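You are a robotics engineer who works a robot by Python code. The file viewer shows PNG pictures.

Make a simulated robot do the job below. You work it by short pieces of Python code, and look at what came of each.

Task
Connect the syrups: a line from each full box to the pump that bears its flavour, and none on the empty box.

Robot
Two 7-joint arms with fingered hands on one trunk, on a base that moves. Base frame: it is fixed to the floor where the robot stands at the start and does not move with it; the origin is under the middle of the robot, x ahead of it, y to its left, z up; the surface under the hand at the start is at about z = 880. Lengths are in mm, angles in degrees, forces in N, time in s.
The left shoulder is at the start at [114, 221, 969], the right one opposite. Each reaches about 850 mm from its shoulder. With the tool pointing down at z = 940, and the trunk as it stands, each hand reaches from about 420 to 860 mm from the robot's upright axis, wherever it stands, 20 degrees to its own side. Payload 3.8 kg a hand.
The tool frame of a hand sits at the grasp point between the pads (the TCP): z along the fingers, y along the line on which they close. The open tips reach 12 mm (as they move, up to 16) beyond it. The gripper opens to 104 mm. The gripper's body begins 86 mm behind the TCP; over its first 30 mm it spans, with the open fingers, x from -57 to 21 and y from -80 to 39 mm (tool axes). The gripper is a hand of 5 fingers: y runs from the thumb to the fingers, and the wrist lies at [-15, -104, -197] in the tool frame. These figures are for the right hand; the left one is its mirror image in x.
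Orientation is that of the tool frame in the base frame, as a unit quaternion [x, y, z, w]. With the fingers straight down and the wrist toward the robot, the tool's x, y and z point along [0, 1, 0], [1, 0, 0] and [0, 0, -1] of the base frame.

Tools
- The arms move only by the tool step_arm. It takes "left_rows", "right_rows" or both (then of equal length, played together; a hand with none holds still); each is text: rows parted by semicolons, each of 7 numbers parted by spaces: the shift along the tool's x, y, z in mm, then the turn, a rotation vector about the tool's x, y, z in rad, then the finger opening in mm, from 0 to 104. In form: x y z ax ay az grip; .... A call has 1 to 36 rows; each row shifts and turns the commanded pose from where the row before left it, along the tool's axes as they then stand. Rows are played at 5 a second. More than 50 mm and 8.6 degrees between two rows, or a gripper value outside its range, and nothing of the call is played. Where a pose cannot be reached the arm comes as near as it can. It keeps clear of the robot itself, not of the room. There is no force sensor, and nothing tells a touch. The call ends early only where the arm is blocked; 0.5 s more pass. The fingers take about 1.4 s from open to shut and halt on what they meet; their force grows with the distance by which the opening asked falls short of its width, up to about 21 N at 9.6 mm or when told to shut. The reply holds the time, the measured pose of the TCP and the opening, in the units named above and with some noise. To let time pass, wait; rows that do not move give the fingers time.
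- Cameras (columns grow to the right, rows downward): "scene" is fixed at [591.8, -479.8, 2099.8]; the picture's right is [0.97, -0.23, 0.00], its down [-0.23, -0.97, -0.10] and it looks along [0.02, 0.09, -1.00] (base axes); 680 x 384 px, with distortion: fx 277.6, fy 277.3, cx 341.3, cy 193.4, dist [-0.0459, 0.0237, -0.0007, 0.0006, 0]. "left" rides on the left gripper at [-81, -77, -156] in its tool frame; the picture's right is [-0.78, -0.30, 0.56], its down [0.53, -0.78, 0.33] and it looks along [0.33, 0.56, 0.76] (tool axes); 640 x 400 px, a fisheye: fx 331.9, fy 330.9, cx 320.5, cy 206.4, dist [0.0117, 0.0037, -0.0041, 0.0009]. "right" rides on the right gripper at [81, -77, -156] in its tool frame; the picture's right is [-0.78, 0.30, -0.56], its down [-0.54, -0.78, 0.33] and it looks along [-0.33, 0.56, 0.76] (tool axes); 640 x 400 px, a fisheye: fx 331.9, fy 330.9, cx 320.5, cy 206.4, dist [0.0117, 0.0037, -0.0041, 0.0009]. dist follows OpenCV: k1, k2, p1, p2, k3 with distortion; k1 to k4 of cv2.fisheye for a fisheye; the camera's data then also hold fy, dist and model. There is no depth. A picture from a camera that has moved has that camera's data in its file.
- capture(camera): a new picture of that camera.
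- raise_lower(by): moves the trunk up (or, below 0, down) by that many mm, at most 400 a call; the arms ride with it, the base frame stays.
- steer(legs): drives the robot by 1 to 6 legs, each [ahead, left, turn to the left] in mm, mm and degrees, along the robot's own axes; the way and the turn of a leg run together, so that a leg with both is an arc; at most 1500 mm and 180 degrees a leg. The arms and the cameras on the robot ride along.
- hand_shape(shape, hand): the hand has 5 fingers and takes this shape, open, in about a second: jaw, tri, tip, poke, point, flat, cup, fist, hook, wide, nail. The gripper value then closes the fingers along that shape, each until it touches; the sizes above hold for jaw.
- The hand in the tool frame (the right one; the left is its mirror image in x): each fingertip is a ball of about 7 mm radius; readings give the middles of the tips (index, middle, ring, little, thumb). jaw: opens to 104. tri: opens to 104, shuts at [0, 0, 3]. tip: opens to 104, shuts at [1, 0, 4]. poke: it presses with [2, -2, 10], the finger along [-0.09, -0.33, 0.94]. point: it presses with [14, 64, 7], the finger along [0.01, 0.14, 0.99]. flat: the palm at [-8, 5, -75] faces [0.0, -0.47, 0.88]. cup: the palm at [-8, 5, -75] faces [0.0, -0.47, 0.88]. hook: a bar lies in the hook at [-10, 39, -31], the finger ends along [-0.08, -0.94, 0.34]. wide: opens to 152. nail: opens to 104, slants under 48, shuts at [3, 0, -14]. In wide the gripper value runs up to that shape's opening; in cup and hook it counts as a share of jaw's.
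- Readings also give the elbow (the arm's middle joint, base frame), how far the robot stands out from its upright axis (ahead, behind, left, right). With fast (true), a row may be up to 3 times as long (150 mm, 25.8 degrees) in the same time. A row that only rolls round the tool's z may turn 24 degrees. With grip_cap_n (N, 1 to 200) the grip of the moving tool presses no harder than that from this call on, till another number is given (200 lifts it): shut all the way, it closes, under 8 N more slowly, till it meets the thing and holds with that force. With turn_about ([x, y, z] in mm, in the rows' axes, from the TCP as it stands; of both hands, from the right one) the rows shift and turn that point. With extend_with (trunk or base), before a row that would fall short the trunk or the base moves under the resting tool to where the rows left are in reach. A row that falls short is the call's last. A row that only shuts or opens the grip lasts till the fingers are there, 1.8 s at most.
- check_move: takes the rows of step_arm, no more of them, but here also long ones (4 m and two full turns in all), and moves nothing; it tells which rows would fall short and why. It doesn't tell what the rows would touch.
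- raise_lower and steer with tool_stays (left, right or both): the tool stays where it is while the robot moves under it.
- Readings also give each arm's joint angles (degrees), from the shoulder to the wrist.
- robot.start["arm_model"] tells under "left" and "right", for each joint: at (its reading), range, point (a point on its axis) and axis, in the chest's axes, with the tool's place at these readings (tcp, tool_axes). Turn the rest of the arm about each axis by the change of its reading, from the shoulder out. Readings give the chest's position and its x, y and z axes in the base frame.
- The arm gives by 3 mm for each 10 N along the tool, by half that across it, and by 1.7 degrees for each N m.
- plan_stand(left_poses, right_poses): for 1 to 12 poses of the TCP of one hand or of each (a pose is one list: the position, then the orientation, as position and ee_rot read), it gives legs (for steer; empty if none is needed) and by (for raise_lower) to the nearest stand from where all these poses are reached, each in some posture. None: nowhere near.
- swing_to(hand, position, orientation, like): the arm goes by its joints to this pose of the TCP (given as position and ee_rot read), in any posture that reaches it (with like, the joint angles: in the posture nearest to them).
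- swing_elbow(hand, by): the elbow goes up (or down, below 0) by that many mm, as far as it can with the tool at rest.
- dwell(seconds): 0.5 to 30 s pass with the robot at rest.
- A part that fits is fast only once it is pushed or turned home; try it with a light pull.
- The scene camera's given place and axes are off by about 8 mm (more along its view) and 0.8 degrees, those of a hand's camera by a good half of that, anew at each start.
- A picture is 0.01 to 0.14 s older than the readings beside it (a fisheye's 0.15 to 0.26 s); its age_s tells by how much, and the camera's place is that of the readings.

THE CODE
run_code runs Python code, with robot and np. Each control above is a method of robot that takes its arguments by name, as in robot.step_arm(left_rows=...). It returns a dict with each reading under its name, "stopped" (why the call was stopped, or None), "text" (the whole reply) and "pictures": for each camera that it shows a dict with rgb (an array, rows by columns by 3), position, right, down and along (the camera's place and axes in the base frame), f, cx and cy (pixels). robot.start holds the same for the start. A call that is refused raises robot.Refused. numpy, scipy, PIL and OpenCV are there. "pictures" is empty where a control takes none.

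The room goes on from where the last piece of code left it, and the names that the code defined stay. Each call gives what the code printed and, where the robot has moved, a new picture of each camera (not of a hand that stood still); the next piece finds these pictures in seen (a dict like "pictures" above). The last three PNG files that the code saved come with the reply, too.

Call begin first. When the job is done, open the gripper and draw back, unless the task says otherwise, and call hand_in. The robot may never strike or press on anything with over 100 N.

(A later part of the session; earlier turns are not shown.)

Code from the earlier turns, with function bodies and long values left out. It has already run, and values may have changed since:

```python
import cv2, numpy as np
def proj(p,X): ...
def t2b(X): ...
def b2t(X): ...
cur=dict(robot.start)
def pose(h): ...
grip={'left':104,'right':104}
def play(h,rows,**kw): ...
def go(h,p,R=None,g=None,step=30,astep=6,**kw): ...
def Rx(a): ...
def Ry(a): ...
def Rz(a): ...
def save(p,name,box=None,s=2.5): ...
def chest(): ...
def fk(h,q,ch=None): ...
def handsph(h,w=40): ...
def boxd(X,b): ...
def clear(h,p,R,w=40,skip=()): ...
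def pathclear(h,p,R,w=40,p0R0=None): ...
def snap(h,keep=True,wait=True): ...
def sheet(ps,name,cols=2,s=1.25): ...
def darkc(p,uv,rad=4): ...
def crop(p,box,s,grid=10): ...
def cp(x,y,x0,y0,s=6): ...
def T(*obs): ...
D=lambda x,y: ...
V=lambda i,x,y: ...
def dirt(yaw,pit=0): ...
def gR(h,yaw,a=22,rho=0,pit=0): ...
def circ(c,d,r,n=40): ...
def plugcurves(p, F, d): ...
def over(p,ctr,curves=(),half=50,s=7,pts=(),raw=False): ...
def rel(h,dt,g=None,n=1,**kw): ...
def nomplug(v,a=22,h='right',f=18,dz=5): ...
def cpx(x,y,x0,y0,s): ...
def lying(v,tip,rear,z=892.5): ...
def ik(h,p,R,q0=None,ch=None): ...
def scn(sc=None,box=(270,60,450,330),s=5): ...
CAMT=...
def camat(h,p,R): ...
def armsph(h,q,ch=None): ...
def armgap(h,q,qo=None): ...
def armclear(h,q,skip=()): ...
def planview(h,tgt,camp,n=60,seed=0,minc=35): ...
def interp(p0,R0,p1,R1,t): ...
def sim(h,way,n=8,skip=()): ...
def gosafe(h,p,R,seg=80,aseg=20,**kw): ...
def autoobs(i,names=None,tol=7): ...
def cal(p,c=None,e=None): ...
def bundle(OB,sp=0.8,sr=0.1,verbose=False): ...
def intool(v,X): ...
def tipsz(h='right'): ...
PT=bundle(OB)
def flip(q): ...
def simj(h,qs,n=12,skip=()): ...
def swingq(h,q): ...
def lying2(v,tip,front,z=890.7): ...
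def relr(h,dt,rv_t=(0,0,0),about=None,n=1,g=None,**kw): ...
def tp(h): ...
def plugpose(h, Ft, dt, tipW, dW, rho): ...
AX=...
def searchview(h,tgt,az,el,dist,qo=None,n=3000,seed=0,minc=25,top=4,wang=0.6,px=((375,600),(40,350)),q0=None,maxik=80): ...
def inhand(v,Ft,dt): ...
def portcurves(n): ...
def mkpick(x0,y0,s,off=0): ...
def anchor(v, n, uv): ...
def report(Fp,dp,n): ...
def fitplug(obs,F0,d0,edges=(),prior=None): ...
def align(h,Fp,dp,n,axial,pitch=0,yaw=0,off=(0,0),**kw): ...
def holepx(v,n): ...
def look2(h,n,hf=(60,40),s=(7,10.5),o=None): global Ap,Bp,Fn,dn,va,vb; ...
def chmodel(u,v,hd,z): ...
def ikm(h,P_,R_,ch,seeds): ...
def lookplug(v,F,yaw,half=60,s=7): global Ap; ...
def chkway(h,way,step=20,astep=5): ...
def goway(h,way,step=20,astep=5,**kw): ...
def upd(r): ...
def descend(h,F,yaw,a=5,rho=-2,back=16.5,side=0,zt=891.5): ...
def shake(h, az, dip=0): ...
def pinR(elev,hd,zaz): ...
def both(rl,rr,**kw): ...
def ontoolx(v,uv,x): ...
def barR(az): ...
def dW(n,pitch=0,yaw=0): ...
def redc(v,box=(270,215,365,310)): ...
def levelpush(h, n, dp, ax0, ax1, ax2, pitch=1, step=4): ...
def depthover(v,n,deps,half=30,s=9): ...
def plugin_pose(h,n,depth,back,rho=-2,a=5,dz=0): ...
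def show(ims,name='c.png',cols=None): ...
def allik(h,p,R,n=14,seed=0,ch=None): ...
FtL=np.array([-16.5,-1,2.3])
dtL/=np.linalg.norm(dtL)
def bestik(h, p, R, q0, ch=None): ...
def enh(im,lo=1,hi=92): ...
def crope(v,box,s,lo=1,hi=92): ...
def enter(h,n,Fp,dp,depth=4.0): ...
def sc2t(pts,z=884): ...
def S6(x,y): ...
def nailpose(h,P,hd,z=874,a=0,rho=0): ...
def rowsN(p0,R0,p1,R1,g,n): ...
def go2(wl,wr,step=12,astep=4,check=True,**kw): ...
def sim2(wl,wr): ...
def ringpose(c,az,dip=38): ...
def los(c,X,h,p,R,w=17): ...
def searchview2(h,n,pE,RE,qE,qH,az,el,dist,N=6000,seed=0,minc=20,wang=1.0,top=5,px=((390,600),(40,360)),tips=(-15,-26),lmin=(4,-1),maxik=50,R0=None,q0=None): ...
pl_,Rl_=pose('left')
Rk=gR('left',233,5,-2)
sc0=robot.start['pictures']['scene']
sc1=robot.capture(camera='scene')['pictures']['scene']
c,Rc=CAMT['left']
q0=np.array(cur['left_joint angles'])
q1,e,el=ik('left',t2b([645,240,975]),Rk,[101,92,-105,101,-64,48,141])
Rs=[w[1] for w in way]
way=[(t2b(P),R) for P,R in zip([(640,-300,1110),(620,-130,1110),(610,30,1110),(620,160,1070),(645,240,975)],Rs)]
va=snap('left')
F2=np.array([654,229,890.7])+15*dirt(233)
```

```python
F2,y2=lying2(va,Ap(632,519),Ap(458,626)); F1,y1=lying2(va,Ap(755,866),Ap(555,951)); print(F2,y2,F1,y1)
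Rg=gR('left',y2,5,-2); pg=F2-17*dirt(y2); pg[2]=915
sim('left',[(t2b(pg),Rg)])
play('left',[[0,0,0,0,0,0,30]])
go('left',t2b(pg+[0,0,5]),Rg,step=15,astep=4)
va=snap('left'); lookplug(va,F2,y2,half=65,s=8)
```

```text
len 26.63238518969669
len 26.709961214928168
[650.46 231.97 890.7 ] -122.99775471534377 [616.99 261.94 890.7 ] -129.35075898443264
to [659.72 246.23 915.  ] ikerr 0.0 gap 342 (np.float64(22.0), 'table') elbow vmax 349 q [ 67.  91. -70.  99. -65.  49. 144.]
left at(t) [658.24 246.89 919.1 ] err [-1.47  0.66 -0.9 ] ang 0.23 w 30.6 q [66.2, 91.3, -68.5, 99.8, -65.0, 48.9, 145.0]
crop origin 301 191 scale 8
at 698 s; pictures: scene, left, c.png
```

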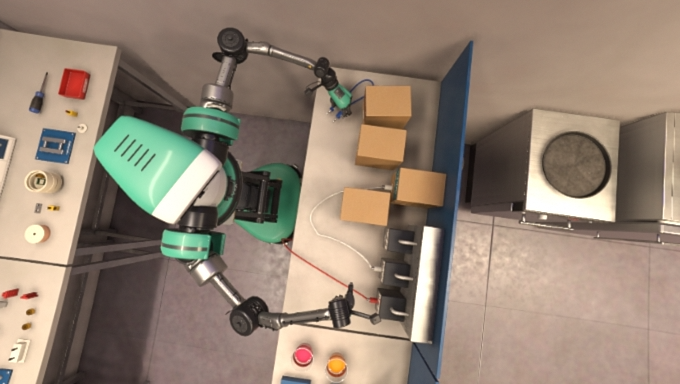

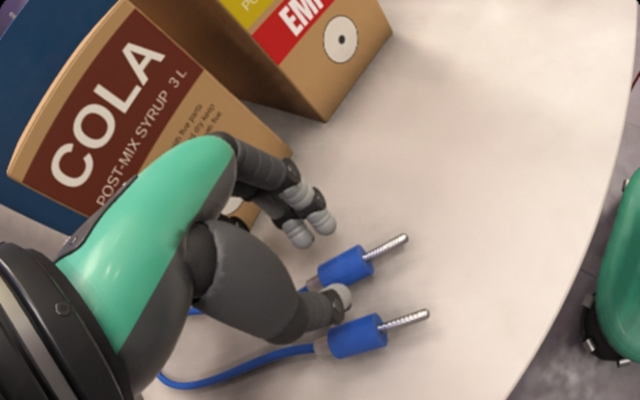

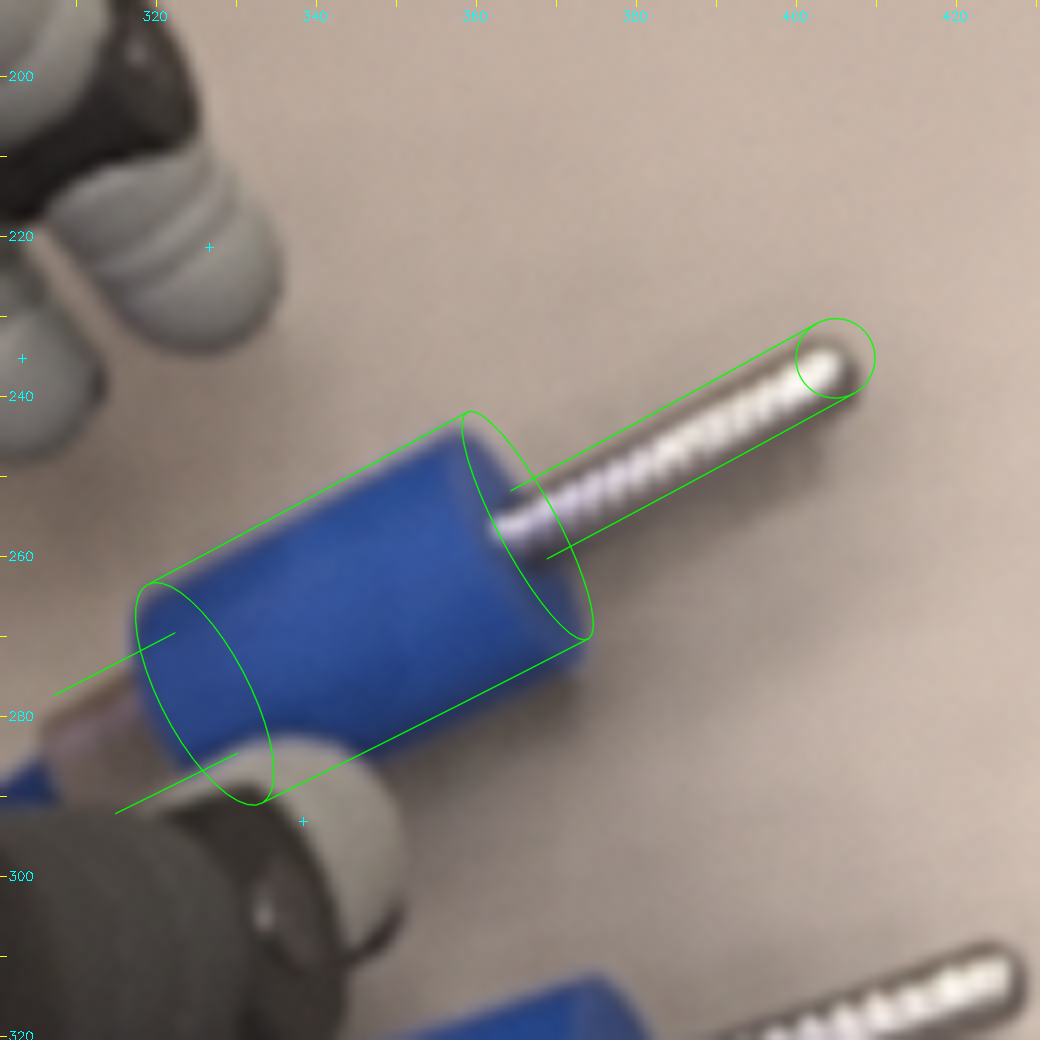

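```python
F2,y2=lying2(va,Ap(826,376),Ap(520,542)); print(F2,y2)
descend('left',F2,y2,back=17,zt=892.6)
va=snap('left'); lookplug(va,F2,y2,half=65,s=8)
RHO=18
pE,RE=plugpose('left',FtL,dtL,PT['bl']-12*AX['bl'],dW('bl',9),RHO); qE,e,_=ik('left',pE,RE,[101,21,-98,104,-103,98,-5])
pH,RH=plugpose('left',FtL,dtL,PT['bl']+28*AX['bl'],dW('bl',1),RHO); qH,e2,_=ik('left',pH,RH,qE); print(qE.round(),e,qH.round(),e2)
print(cur['right_joint angles'])
res=searchview2('right','bl',pE,RE,qE,qH,(-80,-45),(8,35),(150,230),top=8,maxik=80)
```

```text
len 26.92956626070914
[650.26 233.5  890.7 ] -122.91594017178431
left at(t) [659.82 248.35 915.5 ] err [0.33 0.58 0.5 ] ang 0.15 w 30.6 q [65.9, 90.9, -68.7, 99.1, -64.7, 48.5, 144.2]
left at(t) [660.11 247.61 899.5 ] moved [  0.29  -0.75 -16.  ] w 30.6
left at(t) [660.43 248.16 893.  ] moved [ 0.32  0.55 -6.5 ] w 30.6
tips z [890.31 889.07 889.53] err [-0.94 -0.39]
crop origin 284 180 scale 8
[ 100.   18.  -99.  101. -104.   98.   -5.] 0.00020093235365727455 [100.  13. -97.  85. -98. 100. -19.] 0.0013239773502072283
[99.2, 44.7, -63.9, 69.6, 71.9, -115.4, 115.3]
0 0 candidates
at 701 s; pictures: scene, left, c.png
```

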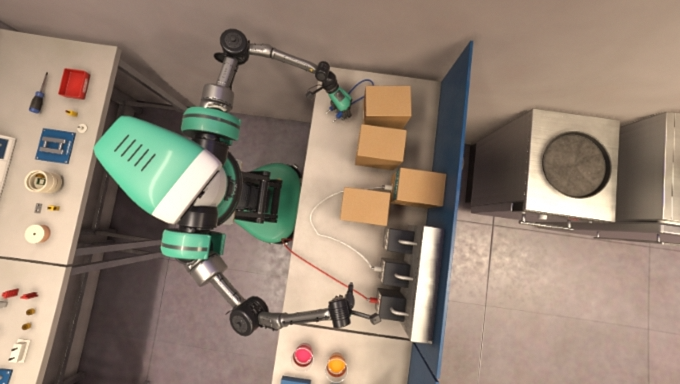

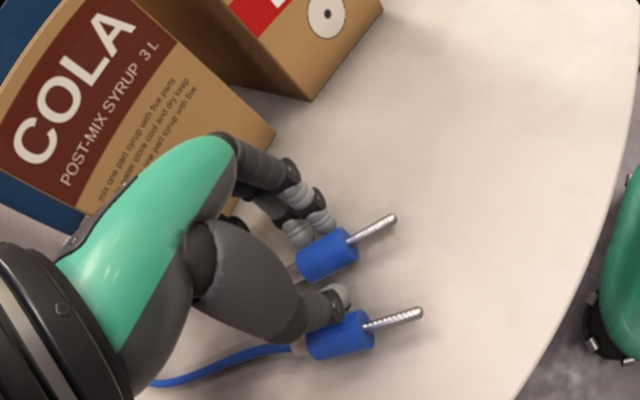

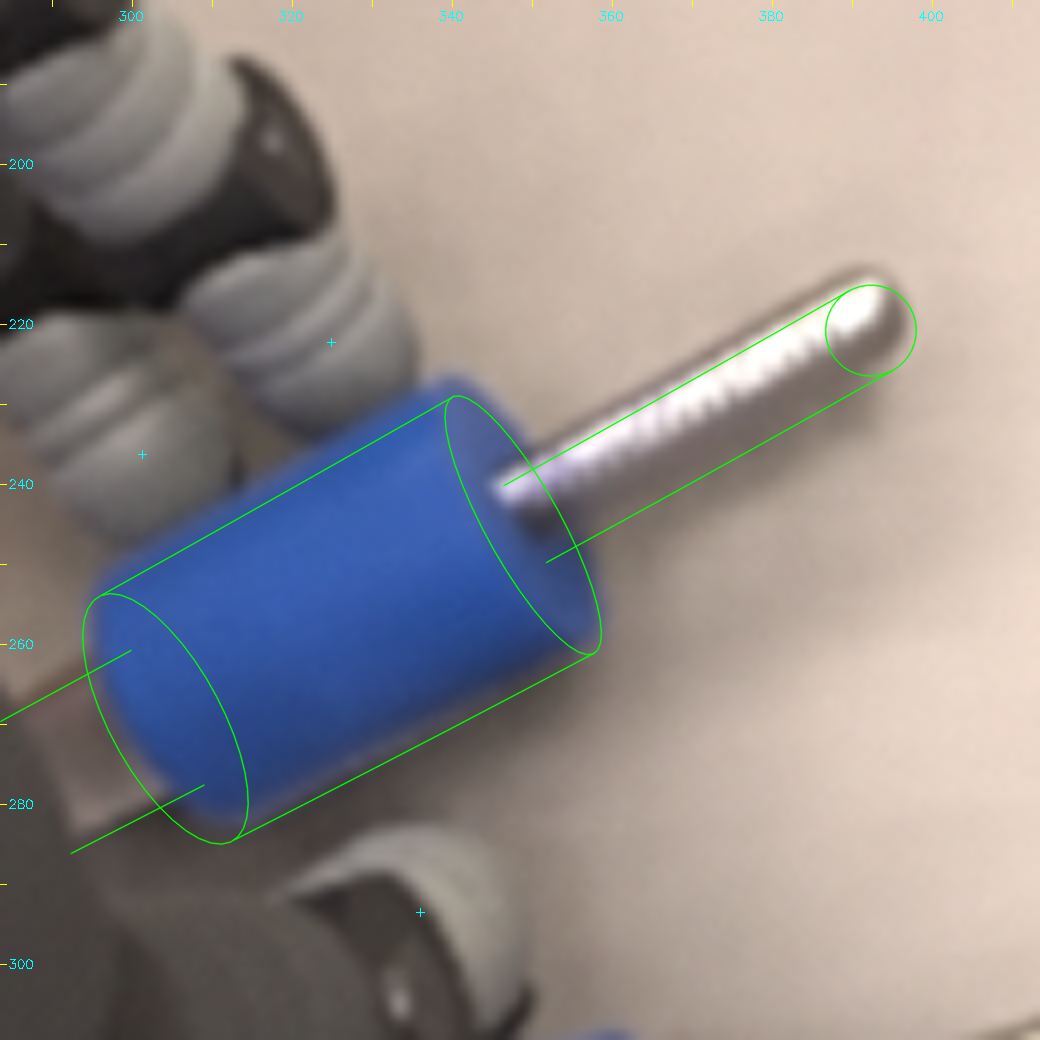

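```python
res=searchview2('right','bl',pE,RE,qE,qH,(-135,-100),(8,35),(150,230),top=8,maxik=80)
```

```text
az -105 el 34 D 227 ang 45 [ 580. -201.  951.] cam [ 663. -341. 1052.] [101. 233.] [ 66.  60. -66. 126.  99. -69. 167.] gap 25 (np.float64(29.2), 'table')
az -101 el 33 D 210 ang 59 [ 550. -199.  982.] cam [ 676. -332. 1038.] [ 52. 129.] [ 64.  62. -64. 120. 121. -70. 142.] gap 23 (np.float64(45.5), 'table')
az -101 el 18 D 194 ang 83 [ 537. -207.  985.] cam [ 674. -341.  984.] [51. 50.] [ 47.  63. -58. 114. 140. -67. 107.] gap 46 (np.float64(29.1), 'table')
60 598 candidates
at 701 s; pictures: none, as the robot has not moved
```

```python
res2=searchview2('right','bl',pE,RE,qE,qH,(-130,-100),(10,28),(160,240),top=10,maxik=150,seed=3,wang=0.3,minc=25,px=((400,590),(55,350)))
```

```text
az -101 el 15 D 212 ang 79 [ 560. -204.  985.] cam [ 670. -361.  979.] [ 64. 139.] [ 52.  66. -62. 117. 139. -60. 124.] gap 28 (np.float64(33.1), 'table')
az -101 el 15 D 212 ang 84 [ 559. -205.  990.] cam [ 670. -361.  979.] [92. 86.] [ 45.  66. -58. 117. 143. -57. 109.] gap 28 (np.float64(33.1), 'table')
az -107 el 11 D 217 ang 84 [ 549. -201.  984.] cam [ 649. -364.  963.] [ 51. 137.] [ 49.  69. -64. 120. 145. -53. 117.] gap 36 (np.float64(29.7), 'table')
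60 567 candidates
at 701 s; pictures: none, as the robot has not moved
```

```python
W=res2[2]
p0,R0=pose('right')
wayR=[interp(p0,R0,W['p'],W['R'],0.5),(W['p'],W['R'])]; wayR[0]=(t2b([640,-400,1070]),wayR[0][1])
sim('right',wayR); print(chkway('right',wayR))
print(b2t(fk('right',W['q'])[2][3]))
# left carry: low along the strip
def carry(P,hd,rho,pit=0): 
    return plugpose('left',FtL,dtL,t2b(P),t2b(dirt(hd,pit)),rho)
pl0,Rl0=pose('left')
wayL=[(pl0+[0,0,14],Rl0),carry((630,120,912),250,2),carry((650,0,915),285,8),carry((670,-110,920),325,14,4),carry((690,-160,921),359,RHO,9)]
sim('left',wayL); print(chkway('left',wayL))
```

```text
to [ 640. -400. 1070.] ikerr 0.0 gap 342 (np.float64(148.8), 'table') elbow vmax -586 q [ 82.  75. -61. 101. 122. -97. 132.]
to [ 549.01 -201.37  983.97] ikerr 0.0 gap 342 (np.float64(29.7), 'table') elbow vmax -651 q [ 55.  70. -70. 120. 147. -52. 115.]
True
[ 344.94 -649.6  1079.71]
to [660.02 248.11 906.8 ] ikerr 0.0 gap 342 (np.float64(1.5), 'table') elbow vmax 348 q [ 65.  90. -69.  99. -65.  48. 144.]
to [646.92 163.47 912.94] ikerr 0.0 gap 342 (np.float64(14.4), 'table') elbow vmax 348 q [-12. 128. -10. 118. -52.  13. 170.]
to [639.02  45.33 915.83] ikerr 14.0 gap 342 (np.float64(17.9), 'table') elbow vmax 256 q [-25. 145.  16. 129.  70. -35. 104.]
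to [632.55 -82.3  917.45] ikerr 3.1 gap 302 (np.float64(18.1), 'table') elbow vmax 217 q [-64. 145.  65. 121.  75. -82. 143.]
to [ 643.88 -157.94  914.32] ikerr 68.2 gap 304 (np.float64(19.0), 'table') elbow vmax 205 q [-64. 145.  67. 119.  84. -75. 170.]
CHECK: 30 rows left hand would fall short: row 10, 11, 12, 13, 14, 15, 16, 17, 18, 19, 20, 21, 22, 23, 24, 25, 26, 27, 28, 29, 30 (row 10: joint 5, 7 at its end (1 is at the shoulder); short by 3.0 mm and 1.0 degrees; another posture of the arm reaches the last pose; with extend_with the robot looks for a place from which the rows are in reach)
False
at 701 s; pictures: scene
```

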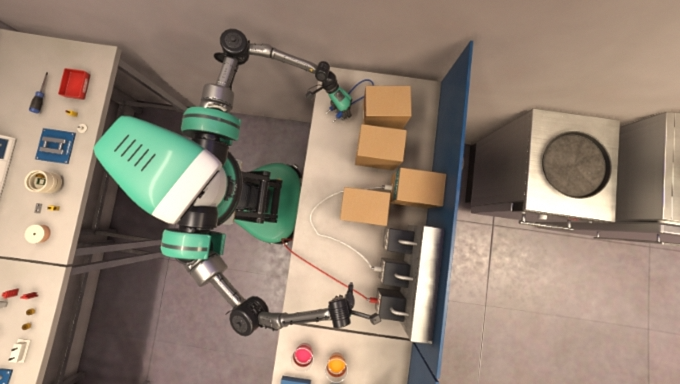

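```python
for z in (1100,1170,1230):
    ch=chmodel(194,-170,0,z); print('z',z)
    q=flip(cur['left_joint angles'])
    seq=[(pl0+[0,0,14],Rl0)]+wayL[1:]+[(pE,RE),plugpose('left',FtL,dtL,PT['bl']+4*AX['bl'],dW('bl',9),RHO),plugpose('left',FtL,dtL,PT['bl']-12*AX['bl'],dW('bl',4),RHO),(pH,RH)]
    for p,R in seq:
        q,e,el=bestik('left',p,R,q,ch); print('  ',b2t(p).round(),q.round(),round(e,1),el.round())
```

```text
z 1100
   [660. 248. 907.] [ 71.  99. -61. 104. 118. -55. -33.] 0.0 [ 255.  344. 1114.]
   [647. 163. 913.] [ 71.  98. -58. 123.  95. -54.   8.] 0.0 [ 258.  344. 1114.]
   [639.  45. 916.] [ 91.  74. -72. 135.  66. -86.  77.] 0.0 [ 372.  324. 1080.]
   [633. -82. 917.] [ 124.   40. -104.  125.   82.  -93.  141.] 0.0 [ 492.  218. 1173.]
   [ 644. -158.  914.] [ 153.    5. -130.  111.  119.  -67.  172.] 0.0 [ 463.   52. 1308.]
   [ 664. -158.  917.] [ 146.    9. -126.  107.  112.  -74.  172.] 0.0 [ 487.   73. 1281.]
   [ 680. -158.  917.] [ 143.   10. -125.  104.  110.  -76.  170.] 0.0 [ 496.   76. 1271.]
   [ 664. -158.  921.] [ 144.   10. -125.  103.  116.  -78.  167.] 0.0 [ 493.   76. 1274.]
   [ 704. -159.  924.] [ 138.    9. -123.   91.  115.  -83.  158.] 0.0 [ 511.   71. 1250.]
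z 1170
   [660. 248. 907.] [ 65.  92. -69.  99. 117. -47. -38.] 0.0 [ 262.  344. 1165.]
   [647. 163. 913.] [ 66.  92. -68. 118.  86. -46.   8.] 0.0 [ 263.  344. 1165.]
   [639.  45. 916.] [ 69.  70. -68. 130.  53. -80.  76.] 0.0 [ 357.  316. 1116.]
   [633. -82. 917.] [ 96.  40. -95. 121.  65. -97. 138.] 0.1 [ 483.  218. 1156.]
   [ 644. -158.  914.] [  81.   20.  -81.  106.   60. -114.  172.] 0.0 [ 515.  125. 1090.]
   [ 664. -158.  917.] [  90.   20.  -89.  102.   67. -107.  172.] 0.0 [ 523.  125. 1130.]
   [ 680. -158.  917.] [ 99.  19. -98.  99.  75. -99. 172.] 0.0 [ 527.  118. 1171.]
   [ 664. -158.  921.] [ 114.   15. -112.   98.   93.  -88.  171.] 0.0 [ 521.  102. 1238.]
   [ 704. -159.  924.] [ 119.    9. -120.   86.  103.  -83.  160.] 0.0 [ 519.   73. 1257.]
z 1230
   [660. 248. 907.] [ 59.  86. -74.  92. 118. -41. -43.] 0.0 [ 273.  340. 1205.]
   [647. 163. 913.] [ 60.  86. -74. 112.  81. -39.   8.] 0.0 [ 272.  341. 1206.]
   [639.  45. 916.] [ 60.  67. -72. 124.  45. -74.  77.] 0.0 [ 349.  308. 1156.]
   [633. -82. 917.] [ 74.  39. -86. 115.  50. -99. 132.] 0.0 [ 459.  211. 1143.]
   [ 644. -158.  914.] [  71.   20.  -83.  101.   52. -109.  169.] 0.0 [ 491.  122. 1119.]
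   [ 664. -158.  917.] [  80.   19.  -91.   97.   60. -102.  170.] 0.0 [ 505.  118. 1158.]
   [ 680. -158.  917.] [ 83.  18. -93.  93.  62. -99. 168.] 0.0 [ 508.  113. 1168.]
   [ 664. -158.  921.] [  93.   17. -103.   93.   76.  -94.  169.] 0.0 [ 515.  108. 1213.]
   [ 704. -159.  924.] [ 100.   11. -111.   80.   87.  -87.  160.] 0.0 [ 519.   78. 1243.]
at 701 s; pictures: none, as the robot has not moved
```

```python
def simq(h,qa,qb,n=12):
    mc=(1e9,'');mg=1e9
    for t in np.linspace(0,1,n+1):
        q=np.array(qa)+(np.array(qb)-np.array(qa))*t; mc=min(mc,armclear(h,q)); mg=min(mg,armgap(h,q))
    print('clear',mc,'gap %.0f'%mg)
pF=t2b([640,130,1120]); RF=gR('left',225,5,-25)
for rho in (-45,-25,0,25):
  for hd in (200,225):
    RF=gR('left',hd,5,rho); q,e,el=ik('left',pF,RF,cur['left_joint angles']); print(rho,hd,q.round(),round(e,1),el.round(),end=' '); simq('left',q,flip(q))
```

```text
-45 200 [ 71.  89. -61.  96. -10.  68. 100.] 0.0 [ 269.  347. 1164.] clear (np.float64(-10.8), 'cola') gap 342
-45 225 [ 92. 105. -83. 118. -13.  38. 107.] 0.0 [ 186.  344. 1173.] clear (np.float64(46.0), 'cola') gap 342
-25 200 [ 77.  83. -55.  97. -36.  75. 123.] 0.0 [ 295.  343. 1162.] clear (np.float64(34.2), 'cola') gap 342
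-25 225 [ 79.  98. -58. 115. -44.  50. 142.] 0.0 [ 223.  348. 1185.] clear (np.float64(72.6), 'cola') gap 342
0 200 [ 92.  72. -59.  95. -60.  92. 142.] 0.0 [ 352.  326. 1171.] clear (np.float64(50.9), 'empty') gap 342
0 225 [ 90.  79. -57. 107. -69.  81. 167.] 0.0 [ 315.  339. 1171.] clear (np.float64(67.6), 'empty') gap 342
25 200 [104.  59. -70.  93. -74. 108. 151.] 0.0 [ 406.  294. 1197.] clear (np.float64(41.7), 'empty') gap 341
25 225 [ 134.   62. -107.   95.  -65.   93.  170.] 0.0 [ 369.  302. 1254.] clear (np.float64(44.5), 'empty') gap 342
at 701 s; pictures: none, as the robot has not moved
```

```python
RF=gR('left',225,5,-25); p,R=pose('left')
way=[(p+[0,0,40],R),(t2b([645,200,1040]),interp(p,R,pF,RF,0.6)[1]),(pF,RF)]
sim('left',way)
goway('left',way,25,6)
q=np.array(cur['left_joint angles']); simq('left',q,flip(q))
```

```text
to [660.02 248.11 932.8 ] ikerr 0.0 gap 342 (np.float64(4.8), 'table') elbow vmax 348 q [ 67.  91. -67. 100. -65.  51. 146.]
to [ 645.  200. 1040.] ikerr 0.0 gap 342 (np.float64(35.4), 'cola') elbow vmax 348 q [ 73.  99. -63. 108. -48.  52. 137.]
to [ 640.  130. 1120.] ikerr 0.0 gap 342 (np.float64(61.5), 'cola') elbow vmax 347 q [ 79.  98. -58. 115. -44.  50. 142.]
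left at [ 639.51  128.84 1117.7 ] err [-0.49 -1.16 -2.3 ] ang 0.23 elbow [ 222.5   349.02 1185.5 ] q [78.3, 98.6, -57.8, 115.8, -44.1, 49.4, 142.8]
clear (np.float64(73.3), 'cola') gap 342
at 704 s; pictures: scene, left
```

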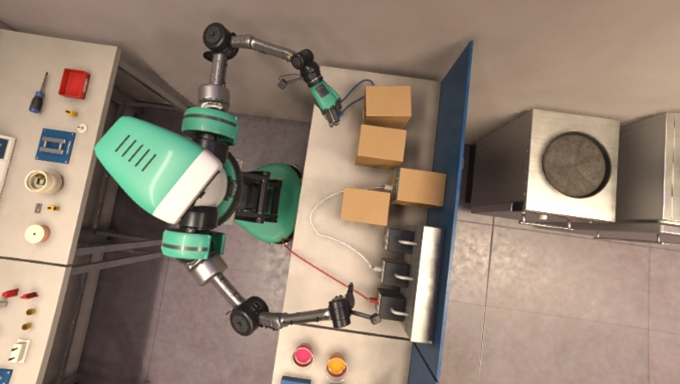

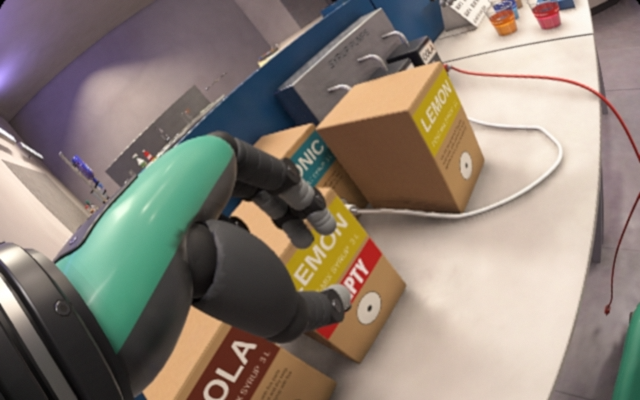

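```python
vred=snap('left')
swingq('left',flip(q))
r=upd(robot.raise_lower(by=60)); print(r['stopped'],b2t(cur['chest position']),b2t(pose('left')[0]),b2t(pose('right')[0]))
Rg=gR('left',y2,5,-2); pg=F2-17*dirt(y2); pg[2]=922
p,R=pose('left')
way=[(t2b([650,220,1020]),interp(p,R,t2b(pg),Rg,0.7)[1]),(t2b(pg),Rg)]
sim('left',way+wayL[1:]+[(pE,RE),(pH,RH)]); print(chkway('left',way))
```

```text
swung [84.6, 98.4, -65.2, 116.1, 134.7, -49.0, -37.4] [ 637.85  129.81 1119.9 ] elbow [ 220.05  349.26 1188.5 ]
None [ 184.61 -166.72 1235.7 ] [ 638.47  129.3  1177.5 ] [ 790.26 -470.12 1166.9 ]
to [ 650.  220. 1020.] ikerr 0.0 gap 342 (np.float64(48.5), 'cola') elbow vmax 348 q [ 56.  92. -59. 102. 123. -47. -41.]
to [659.5  247.77 922.  ] ikerr 0.0 gap 342 (np.float64(29.0), 'table') elbow vmax 348 q [ 51.  84. -64.  92. 115. -44. -40.]
to [646.92 163.47 912.94] ikerr 0.0 gap 342 (np.float64(18.5), 'table') elbow vmax 344 q [ 52.  83. -66. 110.  79. -40.   9.]
to [639.02  45.33 915.83] ikerr 0.0 gap 342 (np.float64(18.5), 'table') elbow vmax 341 q [ 54.  63. -66. 122.  43. -75.  75.]
to [632.55 -82.3  917.45] ikerr 0.0 gap 310 (np.float64(18.0), 'table') elbow vmax 296 q [  54.   33.  -67.  113.   35. -107.  121.]
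to [ 643.88 -157.94  914.32] ikerr 0.0 gap 265 (np.float64(12.8), 'table') elbow vmax 183 q [  62.   16.  -75.   98.   42. -113.  163.]
to [ 664.39 -157.88  917.11] ikerr 0.0 gap 258 (np.float64(12.8), 'lemon') elbow vmax 113 q [  64.   15.  -75.   94.   43. -111.  160.]
to [ 703.91 -158.57  923.6 ] ikerr 0.0 gap 218 (np.float64(-0.8), 'lemon') elbow vmax 105 q [  68.    9.  -72.   77.   48. -111.  149.]
True
at 710 s; pictures: scene, right, left
```

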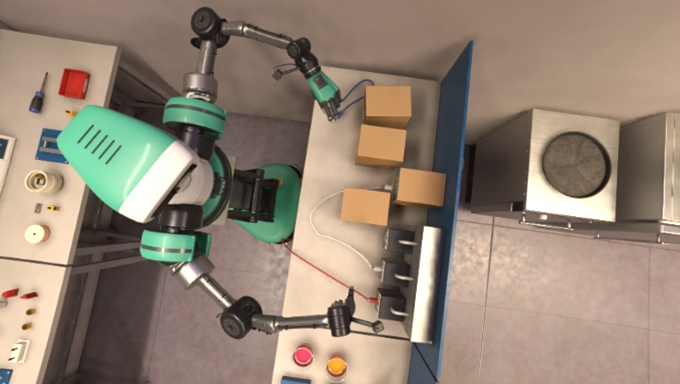

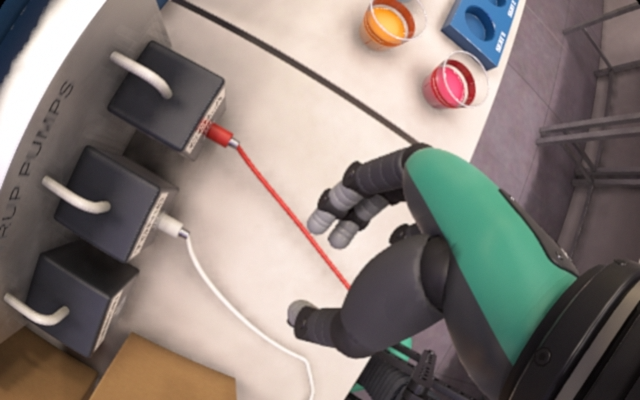

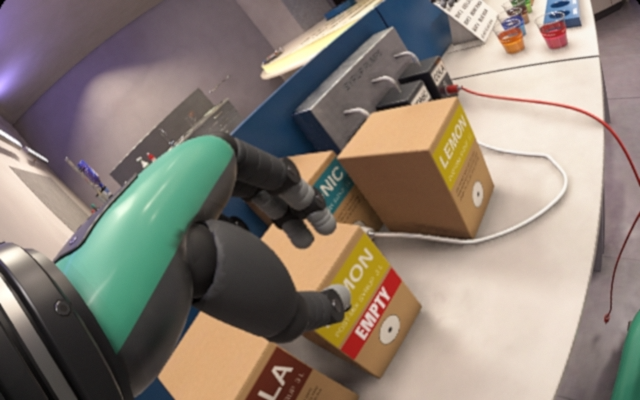

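```python
goway('left',way,25,6)
va=snap('left'); lookplug(va,F2,y2,half=65,s=8)
print(chkway('left',wayL[1:]+[(pE,RE),plugpose('left',FtL,dtL,PT['bl']+4*AX['bl'],dW('bl',9),RHO),(pH,RH)]))
qE=ik('left',pE,RE,[64,15,-75,94,43,-111,160])[0]; qH=ik('left',pH,RH,qE)[0]
qW,e,el=ik('right',W['p'],W['R'],W['q']); print(qW.round(),e,el,armgap('right',qW,qE),armgap('right',qW,qH))
for p,R in wayL[3:]:
    print(armgap('right',qW,ik('left',p,R,qE)[0]))
sim('right',wayR)
```

```text
left at [658.71 247.07 925.8 ] err [-0.79 -0.7   3.8 ] ang 0.66 elbow [ 267.48  343.47 1205.2 ] q [49.0, 84.2, -61.2, 92.2, 114.9, -44.4, -40.6]
crop origin 303 195 scale 8
True
[ 43.  62. -68. 109. 144. -55. 109.] 0.0008403035877782958 [ 341.13 -631.43 1117.63] 35.53855870170979 85.48063676433227
81.03621128921901
21.46225410523718
to [ 640. -400. 1070.] ikerr 0.0 gap 342 (np.float64(148.8), 'table') elbow vmax -573 q [ 65.  71. -55.  98. 115. -92. 127.]
to [ 549.01 -201.37  983.97] ikerr 0.0 gap 342 (np.float64(29.7), 'table') elbow vmax -628 q [ 36.  61. -60. 109. 139. -57. 112.]
at 714 s; pictures: scene, left, c.png
```

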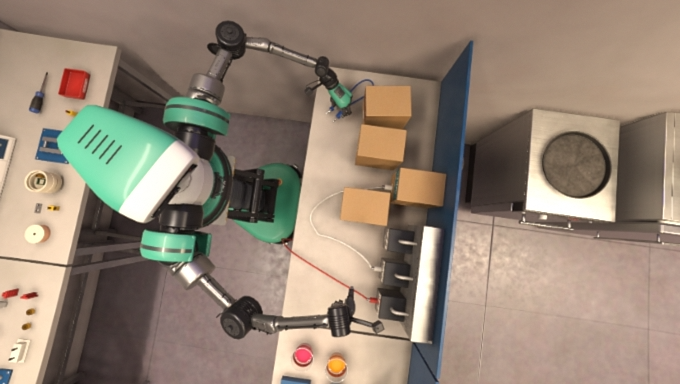

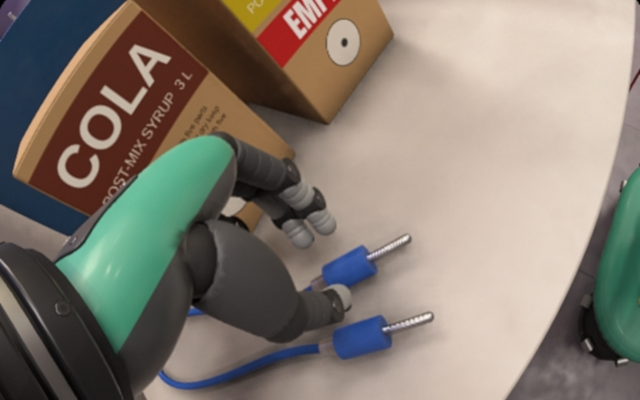

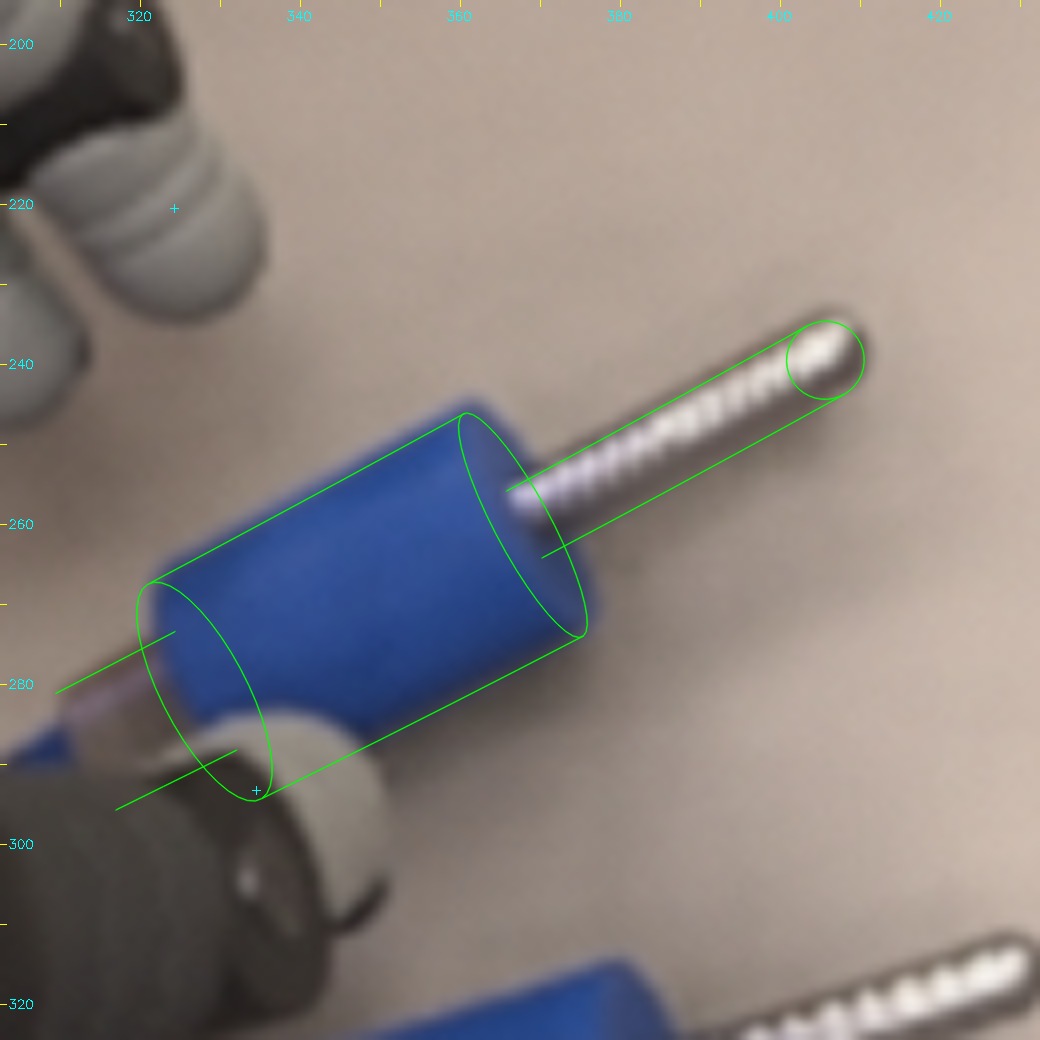

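```python
wayR[1]=(W['p']+t2b([0,-12,0]),W['R'])
goway('right',wayR,25,6)
vb=snap('right')
show([over(vb,PT['bl'],portcurves('bl'),half=45,s=10)],'c.png'); print(proj(cal(vb),PT['bl']),holepx(vb,'bl'))
```

```text
right at [ 553.68 -215.17  978.9 ] err [ 4.68 -1.8  -5.07] ang 0.28 elbow [ 321.63 -625.8  1089.  ] q [28.2, 59.5, -50.2, 107.6, 135.0, -61.7, 113.7]
crop origin 0 97 scale 10
[[ 39.84 142.31]] [ 40.88 145.81]
at 719 s; pictures: scene, right, c.png
```

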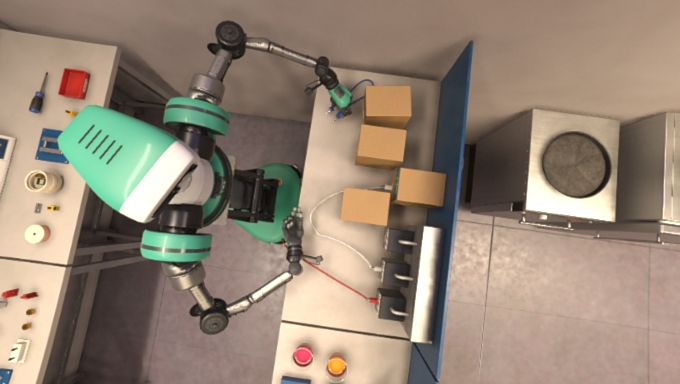

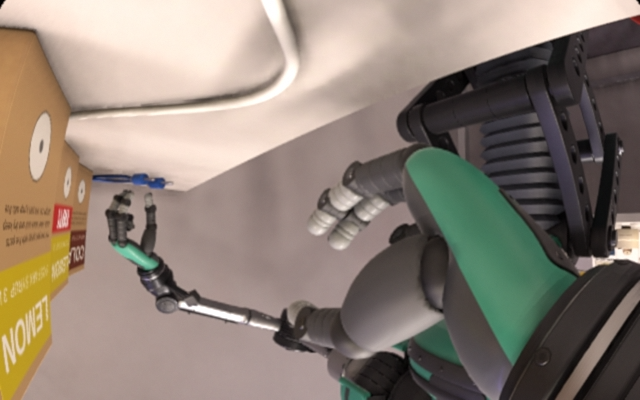

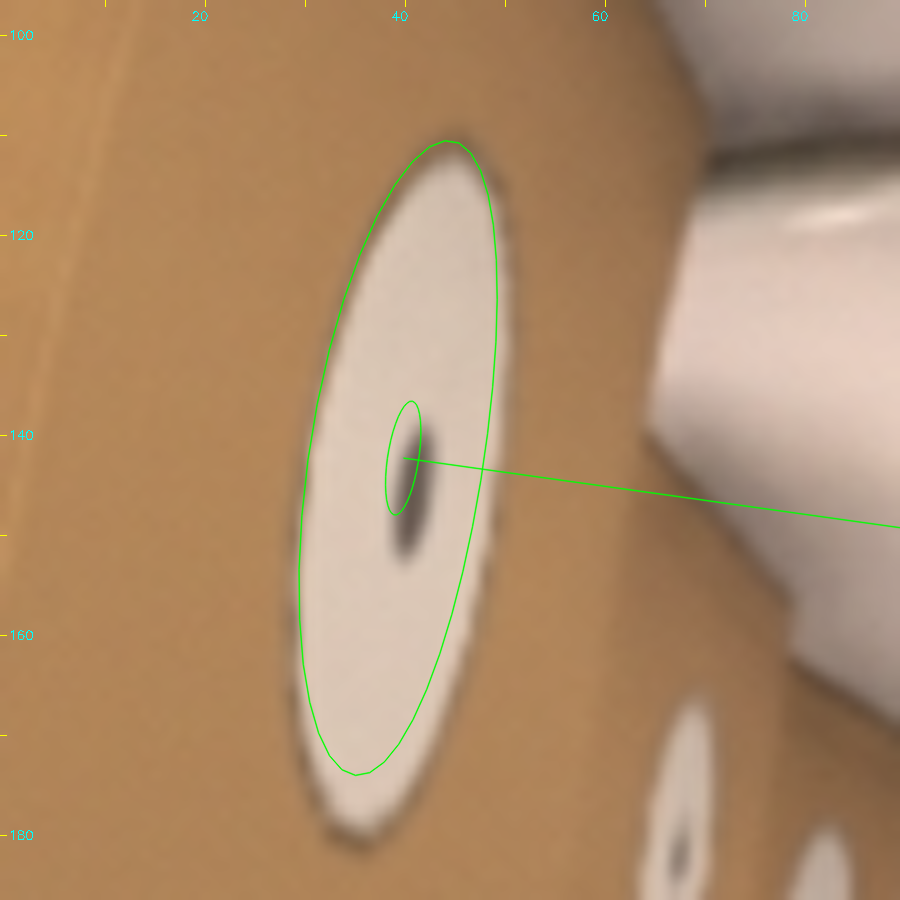

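```python
F2,y2=lying2(va,Ap(832,348),Ap(536,512)) if False else (F2,y2)
descend('left',F2,y2,back=17,zt=892.6)
va=snap('left'); lookplug(va,F2,y2,half=65,s=8); print(b2t(pose('right')[0]),b2t(cur['chest position']))
```

```text
left at(t) [657.21 247.35 913.6 ] err [-2.29 -0.42 -1.4 ] ang 0.19 w 29.3 q [48.1, 83.7, -61.6, 91.8, 114.6, -42.8, -41.0]
left at(t) [660.3  249.07 898.4 ] moved [  3.09   1.72 -15.2 ] w 29.3
left at(t) [660.61 249.94 893.5 ] moved [ 0.31  0.87 -4.9 ] w 29.3
tips z [890.72 889.5  890.06] err [-1.11 -2.17]
crop origin 283 179 scale 8
[ 553.72 -215.26  978.8 ] [ 184.89 -166.61 1233.4 ]
at 722 s; pictures: scene, left, c.png
```

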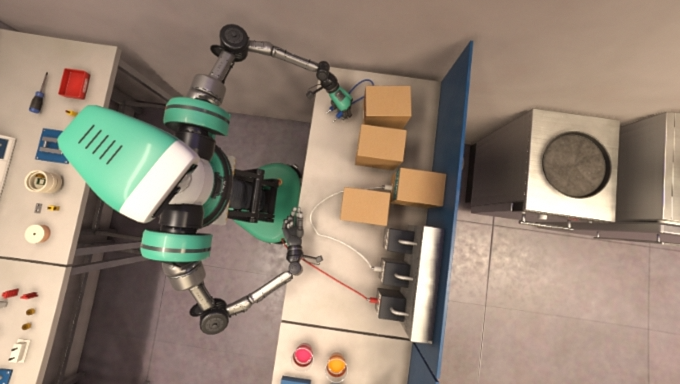

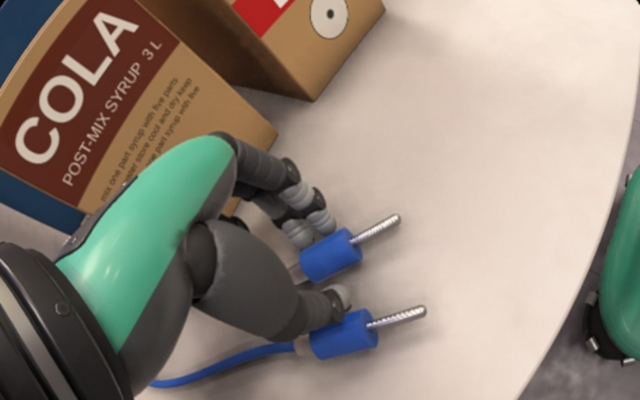

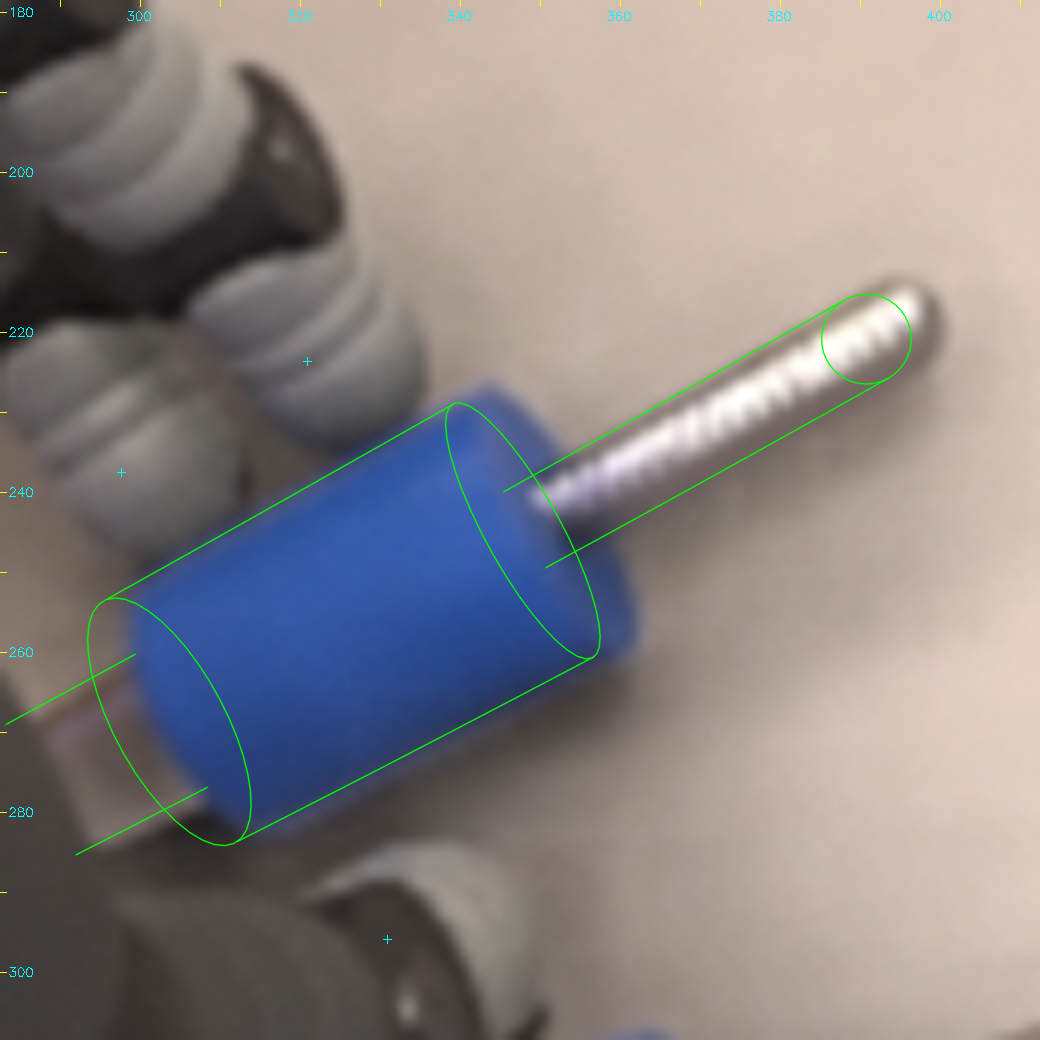

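```python
Fm,ym=lying2(va,Ap(900,322),Ap(562,520)); p,R=va['tp'],va['tR']; Fin=R.T@(t2b(Fm)-p); print(Fm,ym,Fin)
d=R@np.array([Fin[0]+16.8,(Fin[1]+0.8)*0.6,0]); d[2]=-0.6
rel('left',b2t(d))
va=snap('left'); Fn,dn=inhand(va,FtL,dtL); print(tipsz('left'))
show([over(va,Fn,plugcurves(cal(va),Fn,dn),half=65,s=8)],'c.png')
```

```text
len 26.786917796760434
[648.15 231.69 890.7 ] -121.61697662598895 [-21.77  -0.83   4.87]
left at(t) [658.23 244.42 892.3 ] moved [-2.51 -5.46 -1.4 ] w 29.3
[891.02 889.8  890.05]
crop origin 279 180 scale 8
at 723 s; pictures: scene, left, c.png
```

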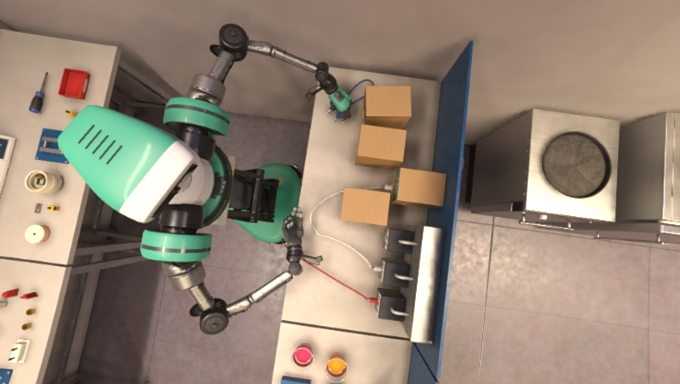

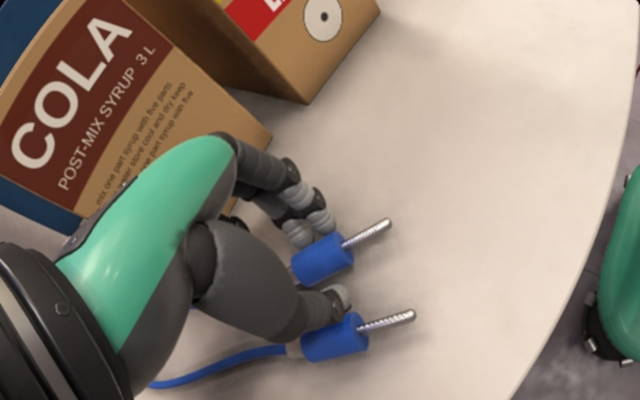

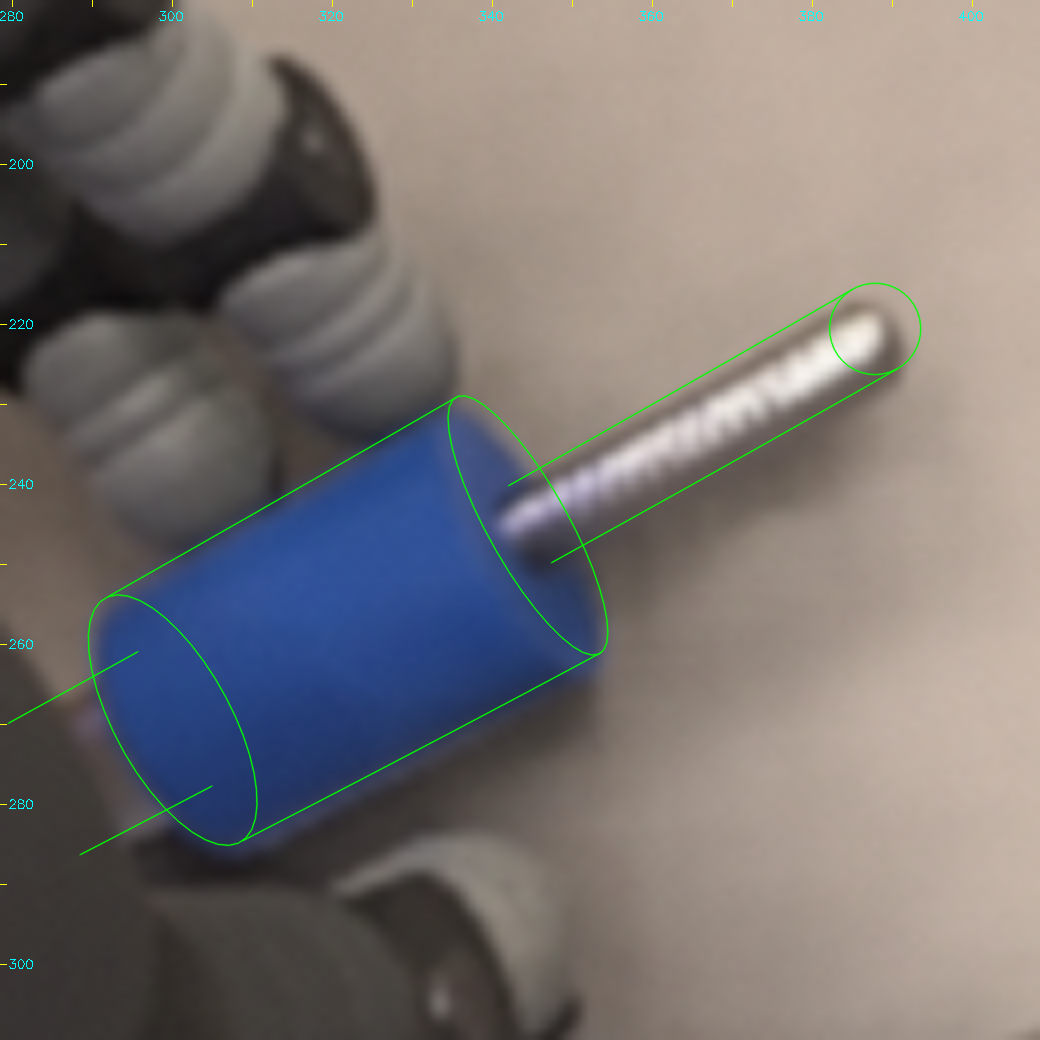

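```python
rel('left',-1.2*dirt(y2)+np.array([0,0,-0.8])); print(tipsz('left'))
play('left',[[0,0,0,0,0,0,23]]); play('left',[[0,0,0,0,0,0,0]],grip_cap_n=11); tp('left')
rel('left',[-3,-6,14],n=2)
va=snap('left'); Fn,dn=inhand(va,FtL,dtL); tp('left')
show([over(va,Fn,plugcurves(cal(va),Fn,dn),half=65,s=8)],'c.png')
```

```text
left at(t) [658.41 244.49 892.  ] moved [ 1.39 -0.   -1.8 ] w 33.0
[889.22 888.   889.53]
left w 21.6 [ -9.3  15.8   2.8   8.7  16.4   3.2   0.  -14.9   1.8] t 724.7
left at(t) [655.72 238.96 905.5 ] moved [-3.89 -5.78 12.3 ] w 20.5
left w 19.5 [ -8.5  15.4   4.3   8.2  16.2   2.8  -1.4 -14.9   2.1] t 726.1
crop origin 284 180 scale 8
at 726 s; pictures: scene, left, c.png
```

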